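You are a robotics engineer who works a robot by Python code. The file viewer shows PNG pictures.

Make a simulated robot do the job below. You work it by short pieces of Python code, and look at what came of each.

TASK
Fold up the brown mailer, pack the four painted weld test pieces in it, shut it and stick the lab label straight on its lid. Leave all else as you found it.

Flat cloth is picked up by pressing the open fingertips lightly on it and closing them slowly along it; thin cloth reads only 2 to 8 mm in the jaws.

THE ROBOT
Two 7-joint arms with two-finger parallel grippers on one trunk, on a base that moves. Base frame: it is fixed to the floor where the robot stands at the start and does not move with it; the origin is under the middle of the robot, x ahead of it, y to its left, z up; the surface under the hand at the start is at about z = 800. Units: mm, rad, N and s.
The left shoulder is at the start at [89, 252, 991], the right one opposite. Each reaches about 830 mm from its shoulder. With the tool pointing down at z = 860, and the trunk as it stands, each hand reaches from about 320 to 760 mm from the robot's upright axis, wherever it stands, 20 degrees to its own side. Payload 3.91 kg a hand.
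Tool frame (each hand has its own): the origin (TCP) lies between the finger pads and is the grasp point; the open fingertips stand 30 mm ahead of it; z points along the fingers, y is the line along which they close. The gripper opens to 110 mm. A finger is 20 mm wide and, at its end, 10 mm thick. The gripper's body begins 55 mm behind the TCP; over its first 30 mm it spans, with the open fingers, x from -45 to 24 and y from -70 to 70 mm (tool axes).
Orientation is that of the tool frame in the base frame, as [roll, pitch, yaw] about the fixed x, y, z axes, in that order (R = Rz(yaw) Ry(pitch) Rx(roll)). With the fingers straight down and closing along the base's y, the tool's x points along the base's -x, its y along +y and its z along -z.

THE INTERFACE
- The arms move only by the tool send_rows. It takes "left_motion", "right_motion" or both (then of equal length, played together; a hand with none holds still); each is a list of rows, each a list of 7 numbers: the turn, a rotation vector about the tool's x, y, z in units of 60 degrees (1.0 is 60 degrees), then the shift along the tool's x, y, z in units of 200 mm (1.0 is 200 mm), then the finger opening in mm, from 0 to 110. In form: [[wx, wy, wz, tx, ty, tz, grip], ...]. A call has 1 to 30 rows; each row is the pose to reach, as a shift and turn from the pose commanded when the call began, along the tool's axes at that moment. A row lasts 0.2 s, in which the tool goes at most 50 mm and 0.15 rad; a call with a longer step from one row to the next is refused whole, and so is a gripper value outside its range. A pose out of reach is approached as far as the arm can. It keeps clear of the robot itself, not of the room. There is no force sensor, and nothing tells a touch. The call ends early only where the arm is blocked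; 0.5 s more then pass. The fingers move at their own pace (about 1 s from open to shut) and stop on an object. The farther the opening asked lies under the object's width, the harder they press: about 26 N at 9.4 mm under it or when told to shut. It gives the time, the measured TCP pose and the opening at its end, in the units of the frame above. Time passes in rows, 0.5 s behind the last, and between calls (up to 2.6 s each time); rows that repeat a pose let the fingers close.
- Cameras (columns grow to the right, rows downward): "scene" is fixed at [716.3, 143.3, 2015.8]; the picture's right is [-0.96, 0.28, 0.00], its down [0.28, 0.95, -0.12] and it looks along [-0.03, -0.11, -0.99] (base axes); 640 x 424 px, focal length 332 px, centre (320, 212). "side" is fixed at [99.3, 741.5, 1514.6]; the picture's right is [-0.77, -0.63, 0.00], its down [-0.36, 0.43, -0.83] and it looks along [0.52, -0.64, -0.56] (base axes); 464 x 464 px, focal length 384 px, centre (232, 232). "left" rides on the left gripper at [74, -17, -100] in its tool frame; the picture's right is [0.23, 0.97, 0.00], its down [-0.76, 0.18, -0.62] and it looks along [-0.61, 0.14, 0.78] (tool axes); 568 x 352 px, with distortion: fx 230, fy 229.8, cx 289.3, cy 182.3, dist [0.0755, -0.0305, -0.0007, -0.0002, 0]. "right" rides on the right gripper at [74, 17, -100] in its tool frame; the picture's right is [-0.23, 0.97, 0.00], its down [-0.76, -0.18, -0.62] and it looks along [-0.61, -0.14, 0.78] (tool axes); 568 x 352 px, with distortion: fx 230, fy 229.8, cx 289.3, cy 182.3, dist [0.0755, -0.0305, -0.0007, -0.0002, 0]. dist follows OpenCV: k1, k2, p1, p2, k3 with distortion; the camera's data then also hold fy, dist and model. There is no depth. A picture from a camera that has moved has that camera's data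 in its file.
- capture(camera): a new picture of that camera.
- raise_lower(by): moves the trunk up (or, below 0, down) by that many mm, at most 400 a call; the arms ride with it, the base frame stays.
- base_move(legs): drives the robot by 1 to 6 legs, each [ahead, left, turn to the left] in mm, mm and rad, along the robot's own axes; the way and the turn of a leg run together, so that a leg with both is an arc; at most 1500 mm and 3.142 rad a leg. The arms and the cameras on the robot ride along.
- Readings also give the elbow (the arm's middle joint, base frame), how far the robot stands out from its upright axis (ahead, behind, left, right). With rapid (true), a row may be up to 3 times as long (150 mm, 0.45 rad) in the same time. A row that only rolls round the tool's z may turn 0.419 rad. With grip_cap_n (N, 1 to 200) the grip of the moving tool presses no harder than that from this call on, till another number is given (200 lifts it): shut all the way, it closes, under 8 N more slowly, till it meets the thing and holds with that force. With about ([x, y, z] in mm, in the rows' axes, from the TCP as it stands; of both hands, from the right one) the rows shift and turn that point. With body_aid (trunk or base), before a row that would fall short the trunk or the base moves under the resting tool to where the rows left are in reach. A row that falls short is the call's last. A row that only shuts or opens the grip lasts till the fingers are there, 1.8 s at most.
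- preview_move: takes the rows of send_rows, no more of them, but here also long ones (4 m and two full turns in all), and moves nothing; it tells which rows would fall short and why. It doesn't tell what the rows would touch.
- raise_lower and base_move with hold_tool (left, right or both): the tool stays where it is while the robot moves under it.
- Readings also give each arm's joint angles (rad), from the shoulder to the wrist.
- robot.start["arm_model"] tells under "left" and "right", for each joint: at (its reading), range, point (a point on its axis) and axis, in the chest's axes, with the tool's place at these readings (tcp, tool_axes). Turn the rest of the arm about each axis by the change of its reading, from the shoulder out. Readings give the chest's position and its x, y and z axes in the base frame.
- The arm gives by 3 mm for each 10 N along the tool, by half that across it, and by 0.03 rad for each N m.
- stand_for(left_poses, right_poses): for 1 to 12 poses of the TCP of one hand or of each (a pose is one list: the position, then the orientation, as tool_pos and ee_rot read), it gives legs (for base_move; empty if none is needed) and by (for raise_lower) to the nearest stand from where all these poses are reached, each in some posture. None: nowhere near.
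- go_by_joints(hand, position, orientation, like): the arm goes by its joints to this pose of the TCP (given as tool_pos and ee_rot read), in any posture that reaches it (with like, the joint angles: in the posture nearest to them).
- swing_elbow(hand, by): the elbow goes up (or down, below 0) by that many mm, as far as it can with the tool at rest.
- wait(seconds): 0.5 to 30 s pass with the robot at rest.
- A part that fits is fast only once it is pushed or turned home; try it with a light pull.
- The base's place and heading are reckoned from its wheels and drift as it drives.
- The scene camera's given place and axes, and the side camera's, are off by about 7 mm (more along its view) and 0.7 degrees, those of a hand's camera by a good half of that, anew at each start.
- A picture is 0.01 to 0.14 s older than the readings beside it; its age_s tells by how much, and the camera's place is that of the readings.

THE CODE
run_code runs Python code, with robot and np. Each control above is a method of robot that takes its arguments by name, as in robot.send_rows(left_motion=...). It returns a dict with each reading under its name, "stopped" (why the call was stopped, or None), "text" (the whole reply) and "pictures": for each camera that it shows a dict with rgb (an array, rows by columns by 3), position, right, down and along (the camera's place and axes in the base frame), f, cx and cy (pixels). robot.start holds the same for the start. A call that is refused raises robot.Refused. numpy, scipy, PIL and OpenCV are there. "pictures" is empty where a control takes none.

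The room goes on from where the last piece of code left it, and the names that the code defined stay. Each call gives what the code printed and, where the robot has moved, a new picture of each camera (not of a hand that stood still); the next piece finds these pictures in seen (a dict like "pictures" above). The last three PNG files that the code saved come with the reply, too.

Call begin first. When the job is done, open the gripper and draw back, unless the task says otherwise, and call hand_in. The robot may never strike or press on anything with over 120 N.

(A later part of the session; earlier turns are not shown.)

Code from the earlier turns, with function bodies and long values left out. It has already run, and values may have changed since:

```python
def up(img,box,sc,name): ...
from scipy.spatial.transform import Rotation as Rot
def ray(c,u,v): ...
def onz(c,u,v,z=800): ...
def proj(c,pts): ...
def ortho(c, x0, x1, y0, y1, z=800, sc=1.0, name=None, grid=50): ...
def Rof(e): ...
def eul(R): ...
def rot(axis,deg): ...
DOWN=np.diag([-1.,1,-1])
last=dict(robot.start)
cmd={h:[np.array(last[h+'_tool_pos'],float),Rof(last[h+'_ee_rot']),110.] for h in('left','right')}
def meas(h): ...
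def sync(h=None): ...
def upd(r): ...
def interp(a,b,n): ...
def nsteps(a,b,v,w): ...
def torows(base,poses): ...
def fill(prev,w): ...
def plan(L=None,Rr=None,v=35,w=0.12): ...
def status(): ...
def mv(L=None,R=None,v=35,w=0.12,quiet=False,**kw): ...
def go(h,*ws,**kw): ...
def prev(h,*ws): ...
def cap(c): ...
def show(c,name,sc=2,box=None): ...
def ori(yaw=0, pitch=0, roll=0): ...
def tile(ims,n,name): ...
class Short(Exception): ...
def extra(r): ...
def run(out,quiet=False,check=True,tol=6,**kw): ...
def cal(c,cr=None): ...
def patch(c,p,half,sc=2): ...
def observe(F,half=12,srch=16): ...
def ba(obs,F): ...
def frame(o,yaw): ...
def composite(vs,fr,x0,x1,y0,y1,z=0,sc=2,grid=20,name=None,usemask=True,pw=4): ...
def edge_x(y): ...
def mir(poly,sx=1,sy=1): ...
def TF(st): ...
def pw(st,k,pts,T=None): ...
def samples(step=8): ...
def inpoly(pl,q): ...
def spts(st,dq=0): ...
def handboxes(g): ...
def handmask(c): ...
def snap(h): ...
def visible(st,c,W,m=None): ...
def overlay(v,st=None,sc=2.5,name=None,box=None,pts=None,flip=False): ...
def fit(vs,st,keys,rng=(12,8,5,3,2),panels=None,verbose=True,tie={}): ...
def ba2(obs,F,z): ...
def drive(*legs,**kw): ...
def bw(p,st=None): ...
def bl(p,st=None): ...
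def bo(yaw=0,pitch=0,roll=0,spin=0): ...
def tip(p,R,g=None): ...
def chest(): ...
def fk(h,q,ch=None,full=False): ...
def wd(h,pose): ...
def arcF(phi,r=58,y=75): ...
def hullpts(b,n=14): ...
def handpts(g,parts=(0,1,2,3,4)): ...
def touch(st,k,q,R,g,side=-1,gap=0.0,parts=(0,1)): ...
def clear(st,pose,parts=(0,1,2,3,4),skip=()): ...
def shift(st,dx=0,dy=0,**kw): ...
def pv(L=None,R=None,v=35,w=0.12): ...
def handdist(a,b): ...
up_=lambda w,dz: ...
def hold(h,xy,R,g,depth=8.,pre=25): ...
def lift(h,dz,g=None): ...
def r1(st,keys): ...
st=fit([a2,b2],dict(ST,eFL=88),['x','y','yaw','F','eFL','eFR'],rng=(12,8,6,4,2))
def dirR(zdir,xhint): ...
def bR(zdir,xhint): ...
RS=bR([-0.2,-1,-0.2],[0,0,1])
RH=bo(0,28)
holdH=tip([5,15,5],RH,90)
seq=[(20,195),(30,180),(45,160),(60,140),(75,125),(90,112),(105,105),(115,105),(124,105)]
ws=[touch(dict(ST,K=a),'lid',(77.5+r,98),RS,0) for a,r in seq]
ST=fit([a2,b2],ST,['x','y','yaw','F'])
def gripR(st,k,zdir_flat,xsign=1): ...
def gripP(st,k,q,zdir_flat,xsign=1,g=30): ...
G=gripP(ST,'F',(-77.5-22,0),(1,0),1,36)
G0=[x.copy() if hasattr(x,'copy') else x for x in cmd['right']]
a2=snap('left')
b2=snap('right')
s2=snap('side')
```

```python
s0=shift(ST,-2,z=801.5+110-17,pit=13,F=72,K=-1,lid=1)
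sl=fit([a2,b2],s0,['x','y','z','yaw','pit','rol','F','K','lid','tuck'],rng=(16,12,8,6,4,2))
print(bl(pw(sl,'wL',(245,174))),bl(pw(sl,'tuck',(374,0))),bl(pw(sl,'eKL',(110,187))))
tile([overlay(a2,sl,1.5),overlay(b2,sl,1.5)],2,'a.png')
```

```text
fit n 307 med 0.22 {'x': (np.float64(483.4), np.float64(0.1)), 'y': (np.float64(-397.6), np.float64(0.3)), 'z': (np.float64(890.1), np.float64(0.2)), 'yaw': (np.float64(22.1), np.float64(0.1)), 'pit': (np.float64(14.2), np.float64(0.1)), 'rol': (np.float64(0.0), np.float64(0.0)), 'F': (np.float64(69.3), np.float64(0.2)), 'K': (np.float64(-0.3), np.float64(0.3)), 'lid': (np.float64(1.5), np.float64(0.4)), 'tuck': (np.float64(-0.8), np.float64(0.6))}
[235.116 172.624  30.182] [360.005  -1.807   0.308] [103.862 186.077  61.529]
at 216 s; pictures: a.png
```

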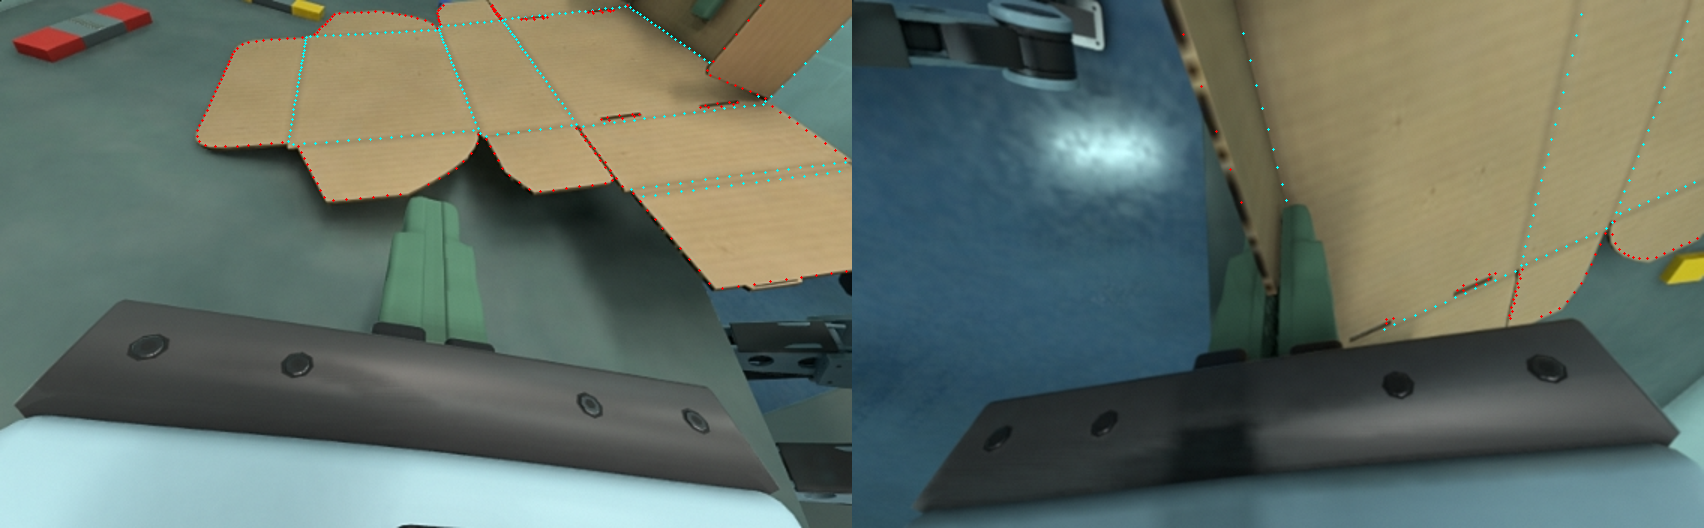

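```python
def about(pose,pt,axis,deg):
    Q=rot(axis,deg); return (Q@(np.array(pose[0])-pt)+pt,Q@pose[1],pose[2])
by=rot('z',ST['yaw'])[:,1]
w1=about(cmd['right'],pw(sl,'base',(-77.5,0)),by,10)
w2=about(w1,pw(sl,'tuck',(374,0)),by,5)
pv(R=[w1,w2])
R30=bR([-0.1,-0.866,-0.5],[0,0,1])
L1=tip([232,215,14],R30,0); L2=tip([225,140,14],R30,0)
print(clear(sl,L1),clear(sl,L2))
pv(L=[tip([232,230,60],R30,0),L1,L2])
```

```text
4 every row is in reach
{'table': np.float64(6.8)} {'wL': np.float64(-1.5), 'table': np.float64(6.8)}
8 every row is in reach
at 216 s; pictures: scene, side
```

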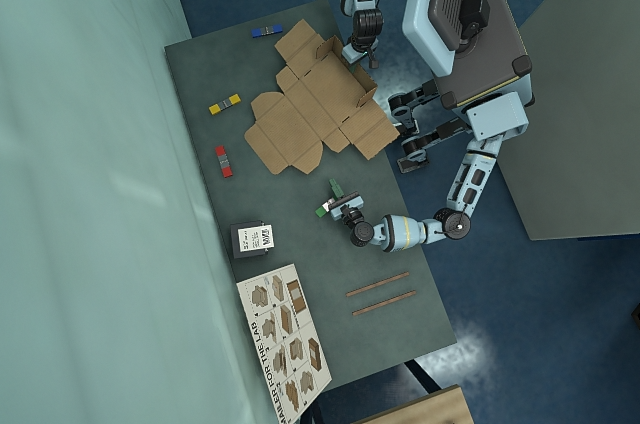

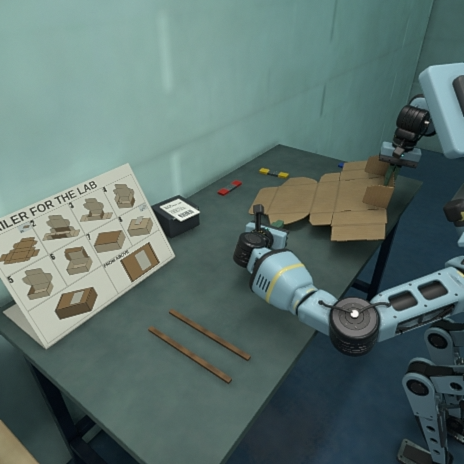

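```python
go('right',w1,w2,v=12,w=0.05,quiet=True)
go('left',tip([232,215,60],R30,0),tip([232,192,15],R30,0),v=20,quiet=True)
go('left',tip([228,145,15],R30,0),v=10)
```

```text
left: p=[ 634.9 -145.4  831.8] err=[-0.474  4.788  0.374] rerr=[0.  0.2 0.3] gap=0.0 q=[1.817, 0.763, -1.152, 1.295, 2.145, -0.99, 2.063] el=[302.8, 122.9, 915.4]
 right: p=[ 432.1 -418.4 1001.4] err=[-0.937 -0.814  1.115] rerr=[-0.2  0.  -0.8] gap=2.7 q=[2.594, 0.387, -1.517, 1.639, -1.052, 1.843, -0.62] el=[352.7, -686.7, 1125.1]
at 222 s; pictures: scene, right, left, side
```

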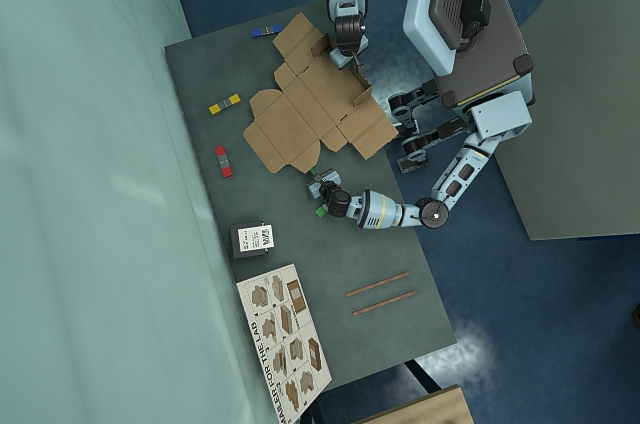

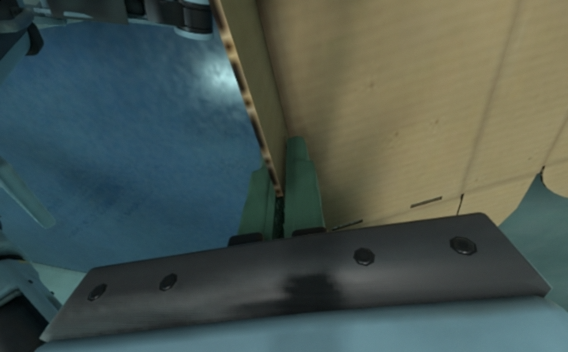

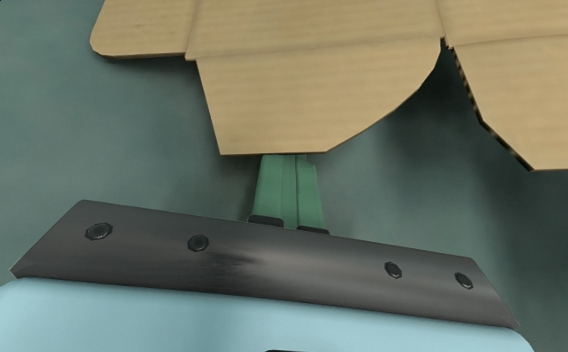

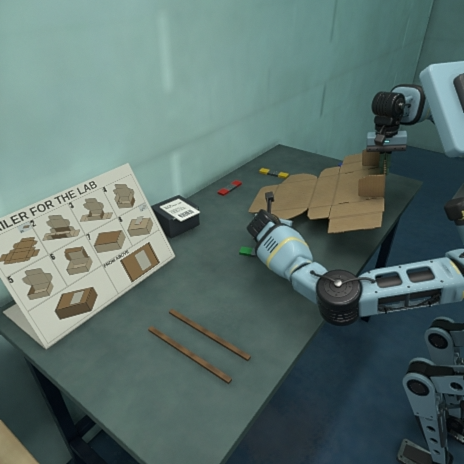

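```python
upd(robot.wait(seconds=0.5)); print(meas('left')[0]-cmd['left'][0])
RS0=bR([-0.1,-1,-0.12],[0,0,1])
Ga=about(G0,bw([-77.5,0,0]),by,-5)
mv(L=[tip([232,140,40],bR([-0.1,-1,-0.3],[0,0,1]),0),tip([235,125,60],RS0,0),tip([235,103,62],RS0,0)],R=[cmd['right'],up_(G0,110),up_(G0,70)],v=12,w=0.05,quiet=True)
go('right',up_(Ga,20),up_(Ga,1),v=10,w=0.05)
a2=snap('left'); b2=snap('right')
sl=fit([a2,b2],shift(ST,-3,z=801.5+14,pit=-10,F=88,K=4,lid=2,wL=3),['x','y','z','yaw','pit','rol','F','K','lid','wL'],rng=(16,12,8,6,4,2))
tile([overlay(a2,sl,1.5),overlay(b2,sl,1.5)],2,'a.png')
```

```text
[-0.874  4.488  0.774]
 left: p=[ 653.9 -180.7  868.2] err=[-2.405  2.21   1.143] rerr=[-0.1 -0.   0. ] gap=0.0 q=[1.655, 0.642, -0.939, 1.203, 2.416, -0.908, 1.787] el=[307.3, 95.4, 875.3]
 right: p=[ 404.8 -428.   855.2] err=[-0.769  0.825  1.618] rerr=[-0.1 -0.2 -0.8] gap=4.6 q=[2.395, 0.585, -1.66, 2.185, -1.6, 1.431, -0.335] el=[346.9, -746.8, 1061.1]
fit n 223 med 0.21 {'x': (np.float64(479.8), np.float64(0.2)), 'y': (np.float64(-404.1), np.float64(0.3)), 'z': (np.float64(813.4), np.float64(0.2)), 'yaw': (np.float64(20.1), np.float64(0.1)), 'pit': (np.float64(-12.2), np.float64(0.1)), 'rol': (np.float64(-2.6), np.float64(0.1)), 'F': (np.float64(92.5), np.float64(0.3)), 'K': (np.float64(4.5), np.float64(0.4)), 'lid': (np.float64(-3.5), np.float64(0.5)), 'wL': (np.float64(-16.1), np.float64(3.4))}
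at 227 s; pictures: scene, right, left, side, a.png
```

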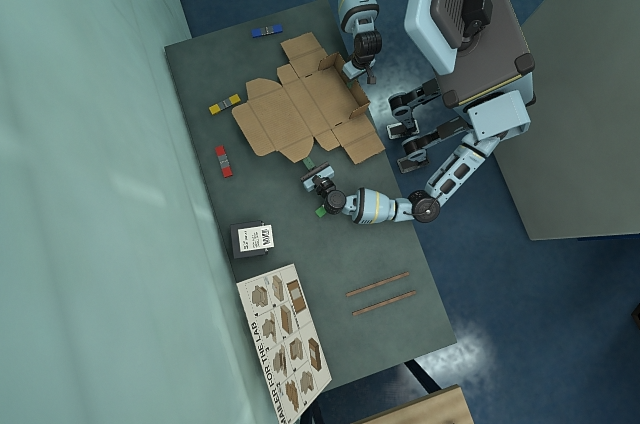

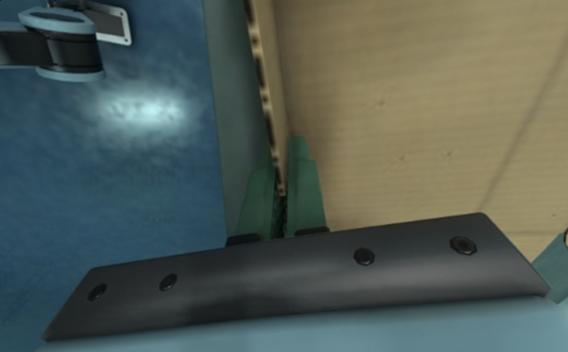

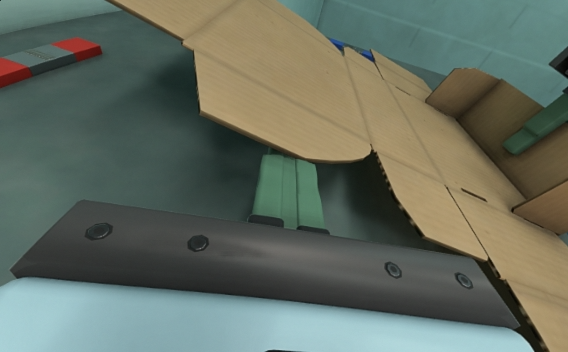

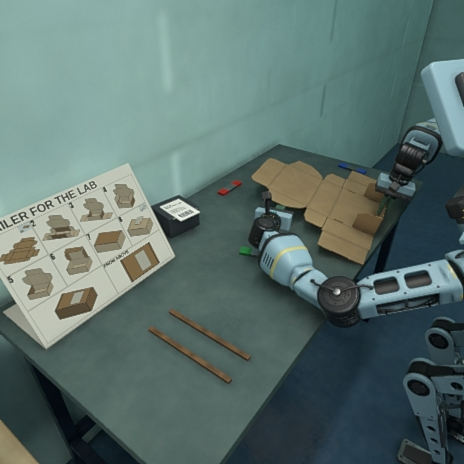

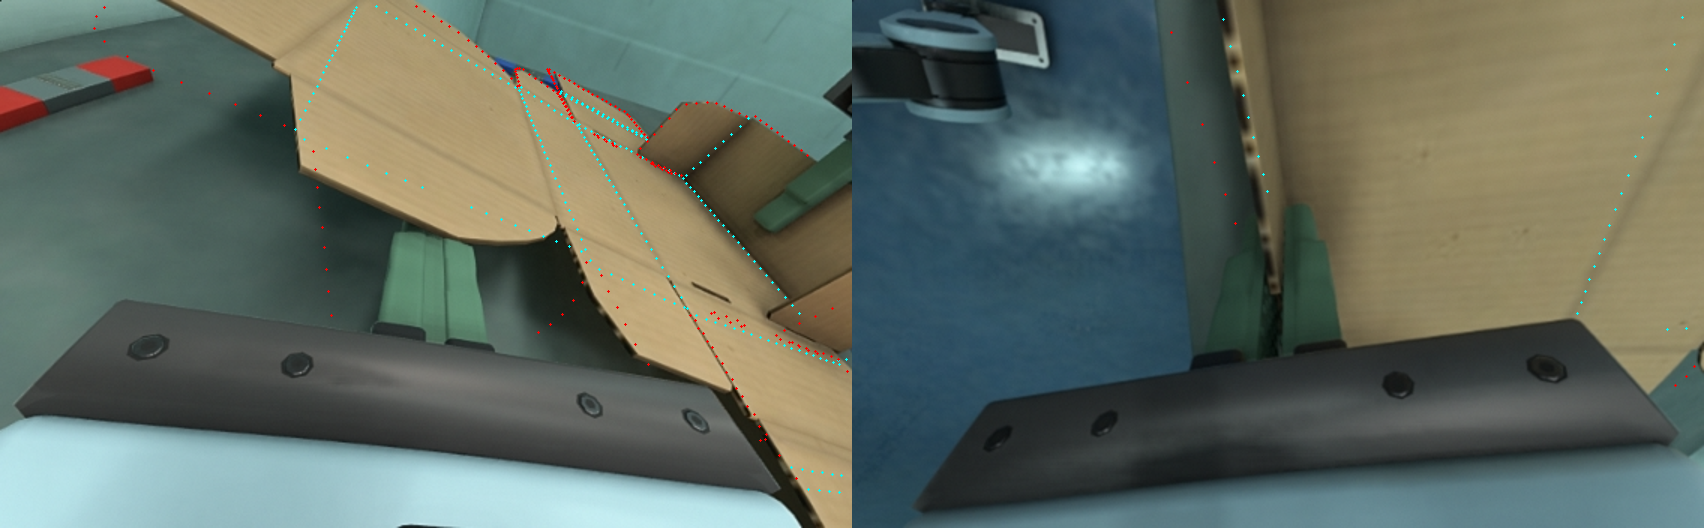

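```python
best=[]
for yw in (13,15,17):
    h=pw(ST,'base',(-77.5,0)); c_=h+rot('z',yw)@[76,0,0]
    s0=dict(ST,x=c_[0],y=c_[1],yaw=yw,z=801.5+15,pit=-11,F=90,K=4,lid=2,wL=3)
    sl=fit([a2,b2],s0,['x','y','z','yaw','pit','rol','F','K','lid','wL'],rng=(20,16,12,8,6,4,2)); best.append(sl)
tile([overlay(a2,s,1.5) for s in best]+[overlay(b2,best[1],1.5)],2,'a.png')
```

```text
fit n 266 med 0.22 {'x': (np.float64(487.2), np.float64(0.2)), 'y': (np.float64(-406.7), np.float64(0.3)), 'z': (np.float64(818.4), np.float64(0.1)), 'yaw': (np.float64(14.3), np.float64(0.1)), 'pit': (np.float64(-13.3), np.float64(0.1)), 'rol': (np.float64(0.3), np.float64(0.0)), 'F': (np.float64(91.7), np.float64(0.1)), 'K': (np.float64(0.1), np.float64(0.3)), 'lid': (np.float64(1.1), np.float64(0.3)), 'wL': (np.float64(5.7), np.float64(0.3))}
fit n 266 med 0.22 {'x': (np.float64(487.2), np.float64(0.2)), 'y': (np.float64(-406.7), np.float64(0.3)), 'z': (np.float64(818.4), np.float64(0.1)), 'yaw': (np.float64(14.3), np.float64(0.1)), 'pit': (np.float64(-13.3), np.float64(0.1)), 'rol': (np.float64(0.3), np.float64(0.0)), 'F': (np.float64(91.7), np.float64(0.1)), 'K': (np.float64(0.1), np.float64(0.3)), 'lid': (np.float64(1.0), np.float64(0.3)), 'wL': (np.float64(5.7), np.float64(0.3))}
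fit n 266 med 0.21 {'x': (np.float64(487.2), np.float64(0.2)), 'y': (np.float64(-406.7), np.float64(0.3)), 'z': (np.float64(818.4), np.float64(0.1)), 'yaw': (np.float64(14.3), np.float64(0.1)), 'pit': (np.float64(-13.3), np.float64(0.1)), 'rol': (np.float64(0.3), np.float64(0.0)), 'F': (np.float64(91.7), np.float64(0.1)), 'K': (np.float64(0.1), np.float64(0.3)), 'lid': (np.float64(1.1), np.float64(0.3)), 'wL': (np.float64(5.7), np.float64(0.3))}
at 227 s; pictures: a.png
```

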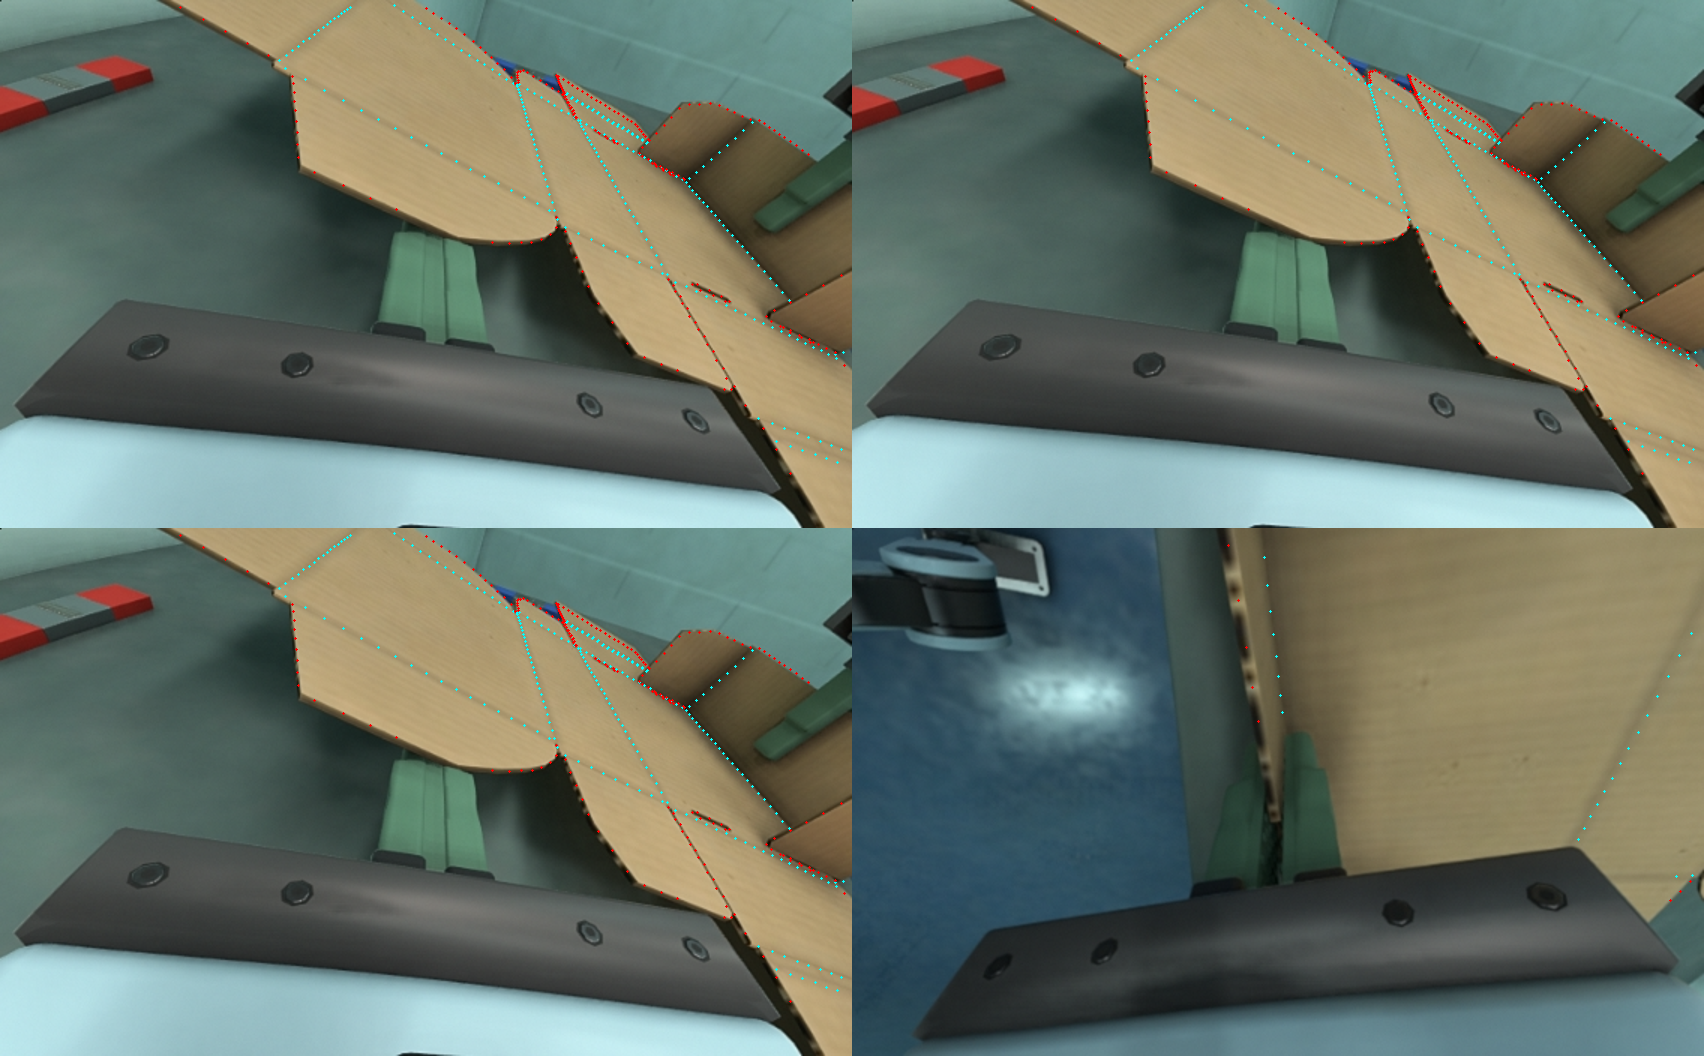

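```python
sl=best[1]
go('right',about(cmd['right'],cmd['right'][0],'z',-7),w=0.04,quiet=True); print(last['right_finger_gap'])
go('right',(None,None,30),quiet=True)
w=cmd['right']; go('right',(w[0]-95*w[1][:,2],None,None),v=20,quiet=True)
a2=snap('left'); b2=snap('right')
sl=fit([a2,b2],sl,['x','y','z','yaw','pit','rol','F','K','lid','wL'],rng=(12,8,6,4,2))
h=pw(sl,'base',(-77.5,0)); c_=h+rot('z',sl['yaw'])@[77.5,0,0]
ST=dict(ST,x=c_[0],y=c_[1],yaw=sl['yaw'],F=sl['F'])
print(h,bl(cmd['left'][0]+30*cmd['left'][1][:,2]))
RH=bo(0,28)
for z in(120,60,25,5): print(z,clear(sl if z>20 else ST,tip([8,10,z],RH,90)))
```

```text
2.4
fit n 381 med 0.24 {'x': (np.float64(485.8), np.float64(0.1)), 'y': (np.float64(-408.1), np.float64(0.2)), 'z': (np.float64(820.7), np.float64(0.1)), 'yaw': (np.float64(14.5), np.float64(0.1)), 'pit': (np.float64(-11.0), np.float64(0.1)), 'rol': (np.float64(2.5), np.float64(0.0)), 'F': (np.float64(89.6), np.float64(0.2)), 'K': (np.float64(0.3), np.float64(0.2)), 'lid': (np.float64(1.1), np.float64(0.3)), 'wL': (np.float64(4.5), np.float64(0.3))}
[ 412.195 -427.136  805.907] [221.039 145.573  62.   ]
120 {}
60 {}
25 {'base': np.float64(-1.5)}
5 {'base': np.float64(-1.2), 'table': np.float64(1.8)}
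at 230 s; pictures: scene, right, side
```

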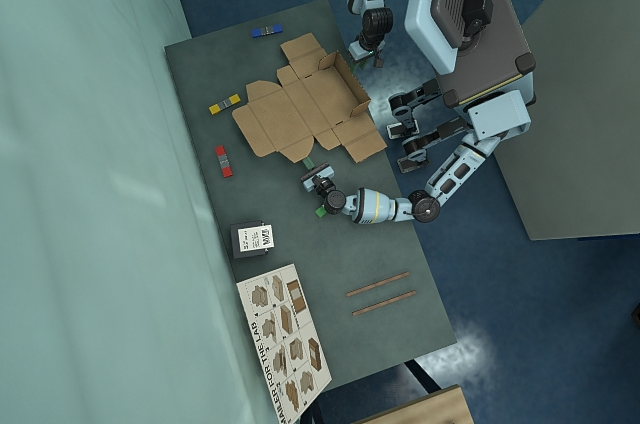

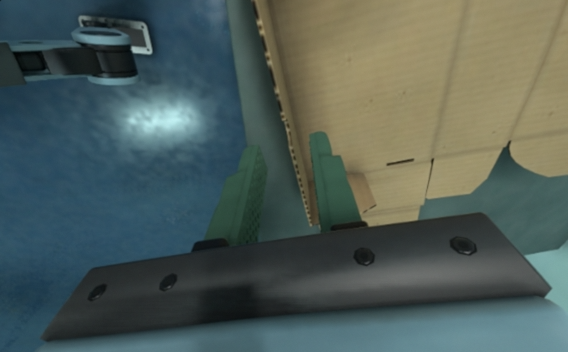

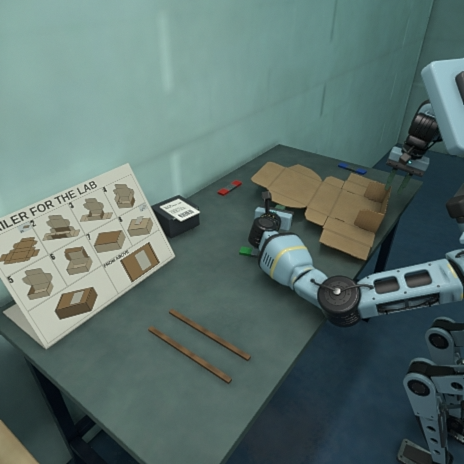

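```python
go('right',tip([-20,0,150],bo(-40,10),90),tip([8,10,130],RH,90),quiet=True)
go('right',tip([8,10,40],RH,90),v=20,quiet=True)
hold('right',(8,10),RH,90,depth=7,pre=30)
a2=snap('left'); b2=snap('right')
st=fit([a2,b2],dict(ST,K=20,lid=5,wL=12,F=88),['x','y','yaw','pit','F','K','lid','wL'],rng=(16,12,8,6,4,2))
tile([overlay(a2,st,1.5),overlay(b2,st,1.5)],2,'a.png')
```

```text
hold err [1.066 0.377 6.817]
fit n 194 med 0.25 {'x': (np.float64(488.5), np.float64(0.1)), 'y': (np.float64(-409.0), np.float64(0.2)), 'yaw': (np.float64(14.2), np.float64(0.1)), 'pit': (np.float64(-0.9), np.float64(0.1)), 'F': (np.float64(90.3), np.float64(0.4)), 'K': (np.float64(20.2), np.float64(0.3)), 'lid': (np.float64(6.7), np.float64(0.3)), 'wL': (np.float64(12.5), np.float64(0.3))}
at 238 s; pictures: scene, right, side, a.png
```

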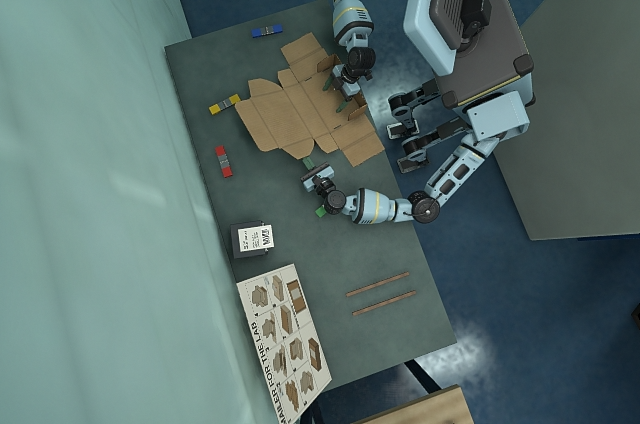

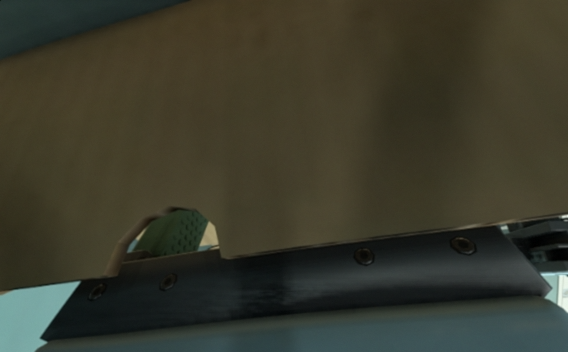

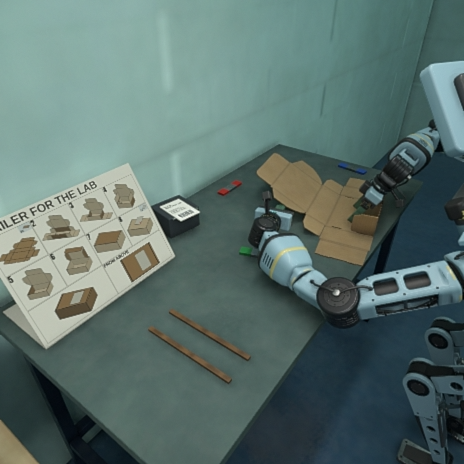

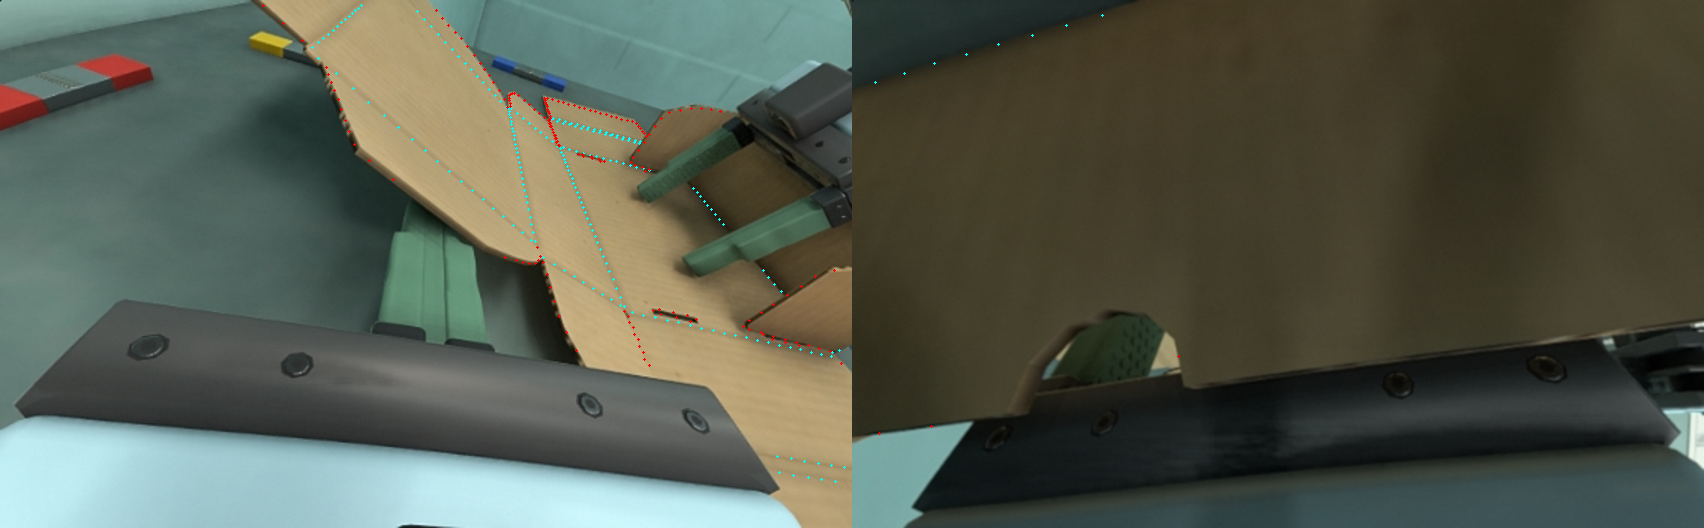

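```python
ST=dict(ST,x=st['x'],y=st['y'],yaw=st['yaw'],F=89)
RS=bR([-0.2,-1,-0.08],[0,0,1])
def lidw(a,r,y,d=None):
    d=38*(r-77)/r if d is None else d
    s=dict(ST,K=a,lid=d); return touch(s,'lid' if y<=105 else 'wL',(77.5+r,y),RS,0),s
seq=[(25,160,138),(35,155,122),(48,148,105),(60,138,98),(75,124,98),(90,110,98)]
ws=[]
for a,r,y in seq:
    w,s=lidw(a,r,y); ws.append(w); print(a,bl(w[0]+30*RS[:,2]),clear(s,w),handdist(w,cmd['right']),clear(s,cmd['right'],skip=['base']))
go('left',*ws,v=10,w=0.05)
a2=snap('left')
st=fit([a2],dict(s),['x','y','yaw','pit','K','lid','wL'],rng=(16,12,8,6,4,2))
overlay(a2,st,2,'a.png');
```

```text
25 [218.532 138.     78.549] {'wL': np.float64(-0.0)} 208.9 {'table': np.float64(-4.0)}
35 [200.363 122.     97.186] {'wL': np.float64(0.0)} 187.8 {'table': np.float64(-4.0)}
48 [167.917 105.    117.673] {'lid': np.float64(0.0), 'wL': np.float64(-1.5)} 153.7 {'table': np.float64(-4.0)}
60 [143.049  98.    122.994] {'lid': np.float64(-0.0), 'wL': np.float64(0.1)} 128.9 {'table': np.float64(-4.0)}
75 [109.48   98.    121.253] {'lid': np.float64(0.0), 'wL': np.float64(0.3)} 95.7 {'table': np.float64(-4.0)}
90 [ 83.655  98.    111.905] {'lid': np.float64(-0.0), 'wL': np.float64(0.2)} 69.3 {'table': np.float64(-4.0)}
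 left: p=[ 544.8 -261.9  914.9] err=[ 0.742  1.739 -0.851] rerr=[ 0.2 -0.  -0.1] gap=0.0 q=[1.623, 0.702, -0.96, 1.621, 2.398, -0.836, 1.951] el=[292.5, 109.8, 872.3]
 right: p=[ 479.1 -401.6  833.7] err=[ 0.266 -2.023  6.517] rerr=[ 0.1 -0.6 -0.5] gap=89.8 q=[2.288, 0.518, -1.689, 2.093, -2.026, 1.361, -1.74] el=[361.7, -728.5, 1031.1]
fit n 67 med 0.14 {'x': (np.float64(488.7), np.float64(0.3)), 'y': (np.float64(-409.5), np.float64(0.4)), 'yaw': (np.float64(13.7), np.float64(0.2)), 'pit': (np.float64(-0.1), np.float64(0.5)), 'K': (np.float64(85.8), np.float64(0.7)), 'lid': (np.float64(21.1), np.float64(1.0)), 'wL': (np.float64(2.6), np.float64(1.8))}
at 244 s; pictures: scene, left, side, a.png
```

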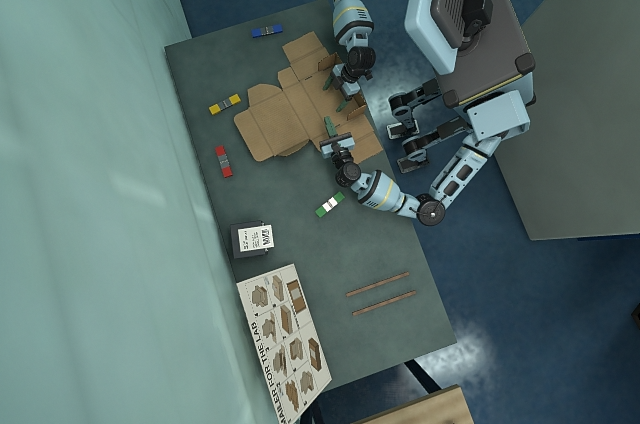

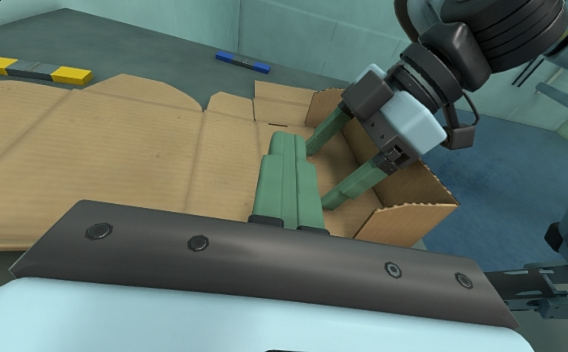

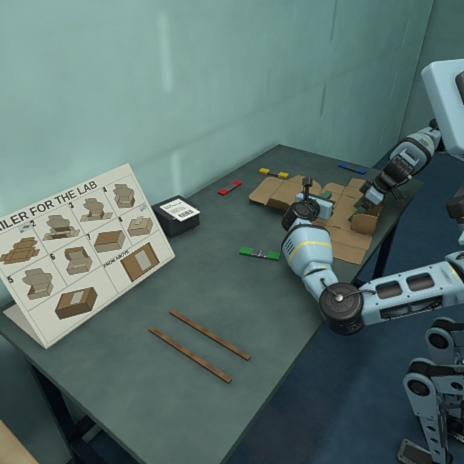

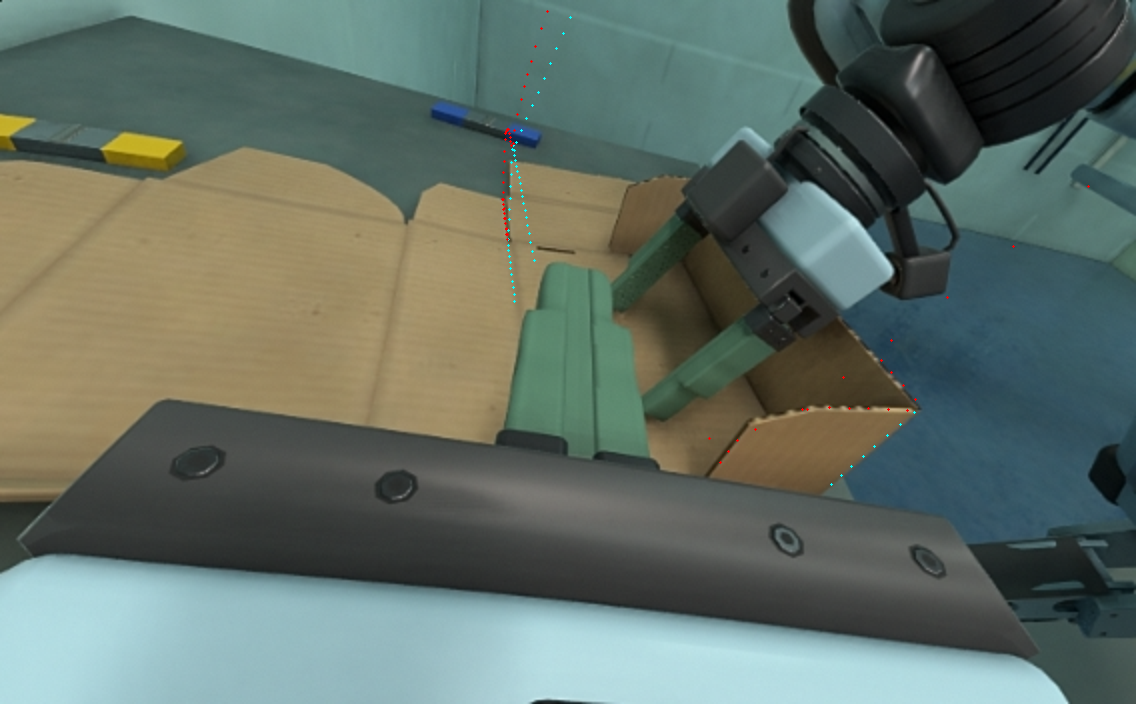

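```python
go('left',tip([90,180,150],RS,0),tip([170,290,130],RS,0),quiet=True)
a2=snap('left')
st=fit([a2],dict(ST,K=15,lid=0,wL=30),['x','y','yaw','K','lid','wL','tuck'],rng=(24,16,12,8,6,4,2))
overlay(a2,st,2,'a.png');
```

```text
fit n 240 med 0.23 {'x': (np.float64(489.2), np.float64(0.3)), 'y': (np.float64(-410.5), np.float64(0.3)), 'yaw': (np.float64(13.2), np.float64(0.1)), 'K': (np.float64(5.2), np.float64(0.5)), 'lid': (np.float64(10.4), np.float64(0.9)), 'wL': (np.float64(41.4), np.float64(0.5)), 'tuck': (np.float64(43.4), np.float64(1.2))}
at 246 s; pictures: scene, left, side, a.png
```

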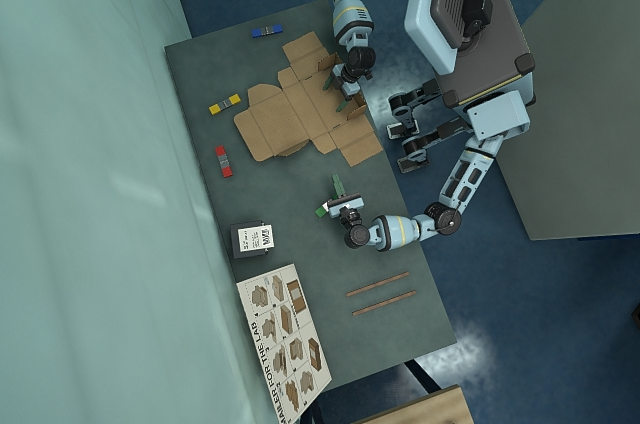

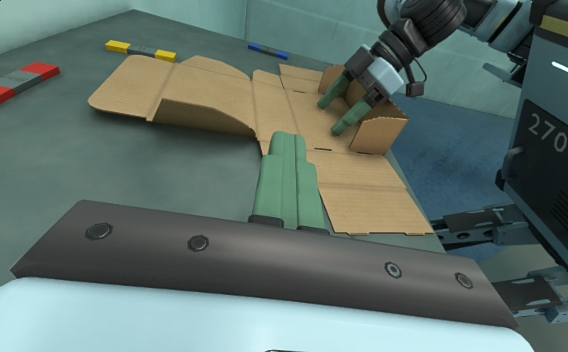

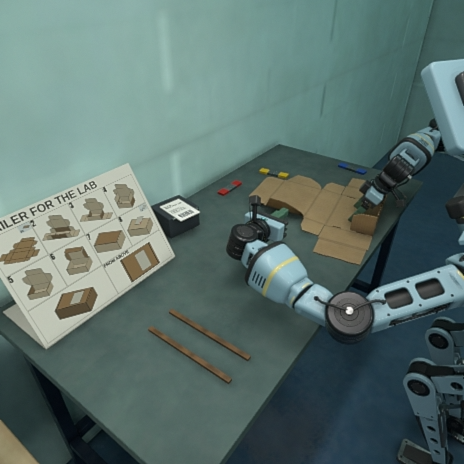

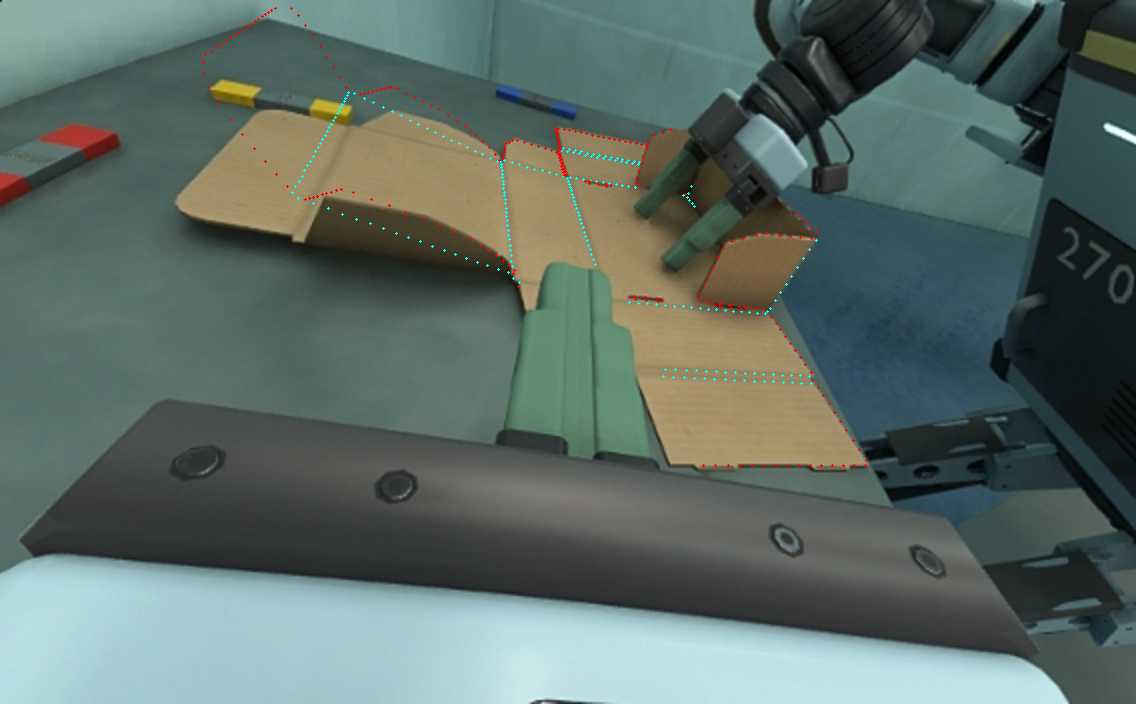

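```python
st=fit([a2],dict(ST,K=5.5,lid=-1,wL=48,tuck=0),['x','y','yaw','K','lid','wL','tuck'],rng=(8,6,4,2))
print([bl(pw(st,k,q)) for k,q in(('lid',(200,105)),('lid',(303,105)),('tuck',(352,102)),('tuck',(374,0)))])
overlay(a2,st,3,'a.png',box=(60,30,450,240));
```

```text
fit n 278 med 0.18 {'x': (np.float64(488.9), np.float64(0.2)), 'y': (np.float64(-410.9), np.float64(0.3)), 'yaw': (np.float64(13.1), np.float64(0.1)), 'K': (np.float64(6.2), np.float64(0.4)), 'lid': (np.float64(-3.1), np.float64(0.7)), 'wL': (np.float64(53.4), np.float64(0.4)), 'tuck': (np.float64(-0.1), np.float64(0.8))}
[array([201.428,  99.331,  10.672]), array([304.266,  97.403,  16.114]), array([353.136,  93.487,  18.646]), array([373.191,  -8.907,  19.782])]
at 246 s; pictures: a.png
```

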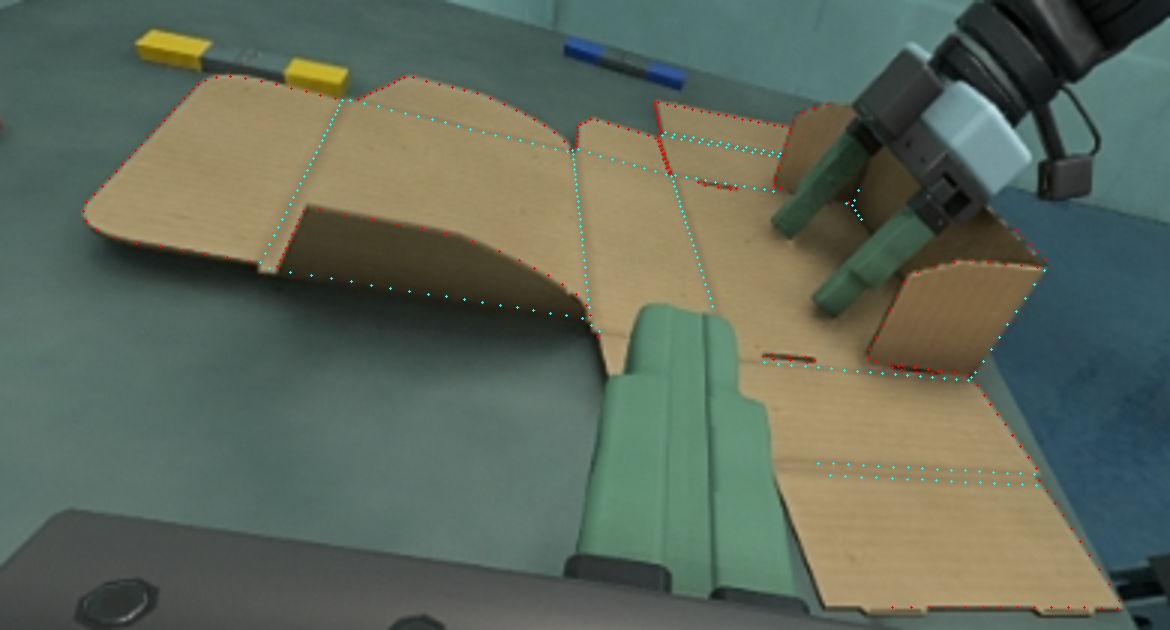

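```python
ST=dict(st,pit=0.,F=89)
def wingG(s,g,q=(243,125),xs=None):
    for sg in(1,-1):
        P_=gripP(s,'wL',q,(0,-1),sg,g)
        if P_[1][:,0]@TF(s)['lid'][0][:,0]<0: return P_
G=wingG(ST,30); print(clear(ST,G))
path=[dict(ST,K=k,lid=l,wL=w) for k,l,w in((15,3,50),(28,12,45),(42,18,38),(56,19,30),(68,19,25),(78,19,22))]
ws=[wingG(s,0) for s in path]
for w,s in zip(ws,path): print(s['K'],bl(w[0]),wd('left',w).round(),clear(s,w,skip=['wL']),handdist(w,cmd['right']),clear(s,cmd['right'],skip=['base']))
back=lambda w,d,g=None:(w[0]-d*w[1][:,2],w[1],w[2] if g is None else g)
pv(L=[tip([200,260,160],bo(-60,30),30),back(G,80),G]+ws)
```

```text
{}
15 [224.327 137.318  83.34 ] 551.0 {} 136.8 {'table': np.float64(-4.0)}
28 [190.783 140.502 119.849] 475.0 {} 110.7 {'table': np.float64(-4.0)}
42 [152.58  144.507 143.404] 418.0 {} 99.5 {'table': np.float64(-4.0)}
56 [119.557 148.368 155.726] 391.0 {} 85.1 {'table': np.float64(-4.0)}
68 [ 90.086 150.362 160.867] 372.0 {} 83.0 {'table': np.float64(-4.0)}
78 [ 64.319 151.396 160.898] 357.0 {} 86.3 {'table': np.float64(-4.0)}
30 left hand would fall short: row 30 (row 30: joint 5, 7 at its end (1 is at the shoulder); short by 6.0 mm and 1.553 rad; another posture of the arm reaches the last pose; with body_aid the robot looks for a place from which the rows are in reach)
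at 246 s; pictures: scene, side
```

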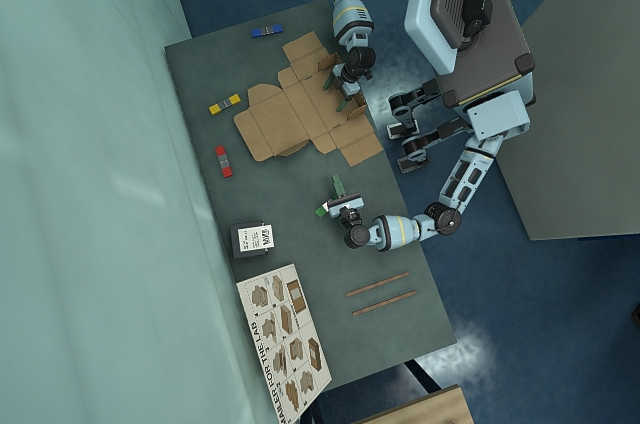

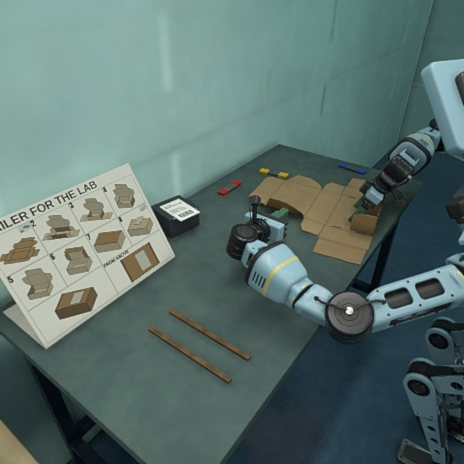

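```python
go('left',tip([200,260,160],bo(-60,30),30),back(G,80))
for wl in ((50,45,38,30,25),(45,35,25,15,10),(50,50,50,50,50)):
    path=[dict(ST,K=k,lid=l,wL=w) for (k,l),w in zip(((15,3),(28,12),(42,18),(56,19),(70,19)),wl)]
    ws=[wingG(s,0) for s in path]; pv(L=[G]+ws,w=0.1)
a2=snap('left')
st=fit([a2],ST,['x','y','K','lid','wL'],rng=(6,4,2))
overlay(a2,st,2,'a.png');
```

```text
left: p=[ 677.5 -176.9  919.4] err=[-0.762  2.29   1.135] rerr=[0.3 0.2 0. ] gap=30.0 q=[2.026, 0.417, -0.918, 0.991, 1.557, -1.506, 0.716] el=[371.2, 28.7, 969.5]
 right: p=[ 479.  -401.5  833.7] err=[ 0.166 -1.923  6.517] rerr=[ 0.1 -0.6 -0.4] gap=89.8 q=[2.292, 0.52, -1.688, 2.093, -2.023, 1.363, -1.742] el=[362.1, -729.9, 1030.7]
20 every row is in reach
22 every row is in reach
20 every row is in reach
fit n 77 med 0.11 {'x': (np.float64(484.8), np.float64(0.9)), 'y': (np.float64(-409.9), np.float64(0.5)), 'K': (np.float64(4.9), np.float64(0.8)), 'lid': (np.float64(-0.5), np.float64(1.1)), 'wL': (np.float64(55.7), np.float64(0.3))}
at 254 s; pictures: scene, left, side, a.png
```

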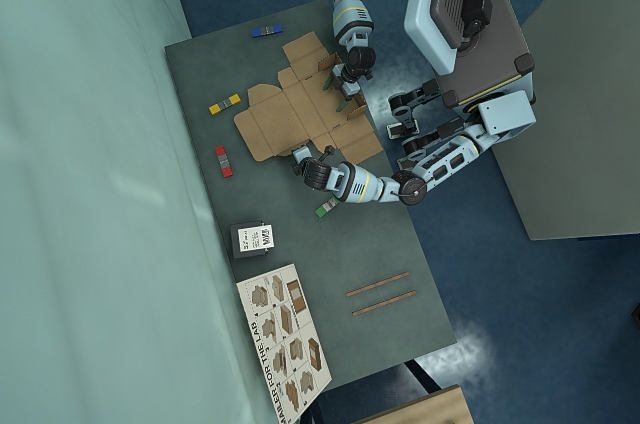

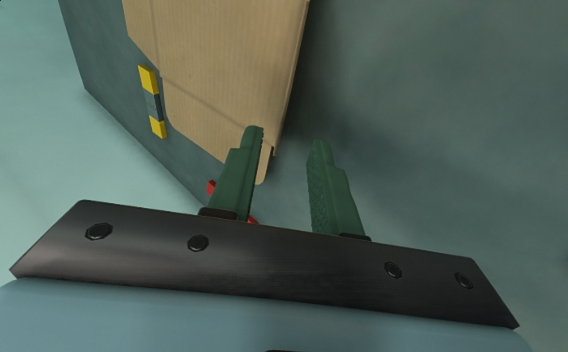

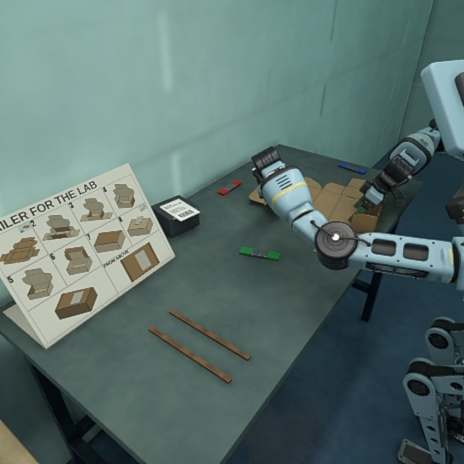

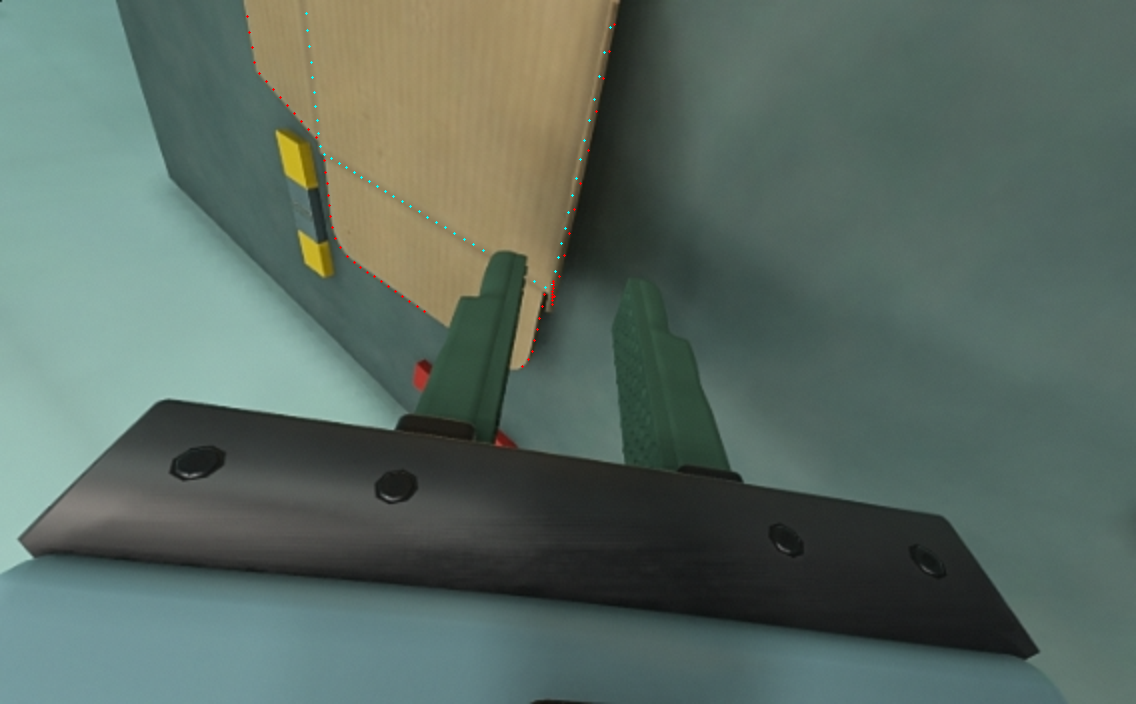

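```python
path=[dict(ST,K=k,lid=l,wL=52) for k,l in((15,3),(28,12),(42,18),(56,19),(72,19))]
ws=[wingG(s,0) for s in path]
print([handdist(w,cmd['right']) for w in ws])
go('left',G,v=15,quiet=True); go('left',(None,None,0),quiet=True); print(last['left_finger_gap'])
go('left',*ws,v=10,w=0.06)
s2=snap('side')
e=wingG(dict(ST,K=42,lid=0,wL=52),0)
go('left',wingG(dict(ST,K=58,lid=10,wL=52),0),e,v=10,w=0.06,quiet=True)
go('left',(None,None,40),quiet=True)
go('left',back(cmd['left'],90),v=20,quiet=True)
a2=snap('left')
st=fit([a2],dict(ST,K=40,lid=0),['K','lid','wL'],rng=(16,10,6,4,2))
tile([overlay(a2,st,1.5),overlay(s2,None,3,box=(200,100,464,276))],2,'a.png')
```

```text
[np.float64(134.5), np.float64(98.1), np.float64(75.9), np.float64(49.1), np.float64(30.9)]
2.2
 left: p=[ 515.8 -262.2  964.6] err=[-1.462  2.462  2.063] rerr=[-0.2  0.3  0.3] gap=2.2 q=[1.616, 0.695, -1.115, 2.337, -0.11, -1.093, 1.189] el=[293.5, 108.8, 872.4]
 right: p=[ 478.6 -401.3  833.7] err=[-0.234 -1.723  6.517] rerr=[ 0.  -0.7 -0.3] gap=89.8 q=[2.288, 0.52, -1.689, 2.093, -2.025, 1.36, -1.745] el=[360.0, -728.3, 1030.1]
fit n 79 med 0.13 {'K': (np.float64(36.6), np.float64(0.5)), 'lid': (np.float64(-0.3), np.float64(0.8)), 'wL': (np.float64(51.4), np.float64(0.3))}
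at 268 s; pictures: scene, left, side, a.png
```

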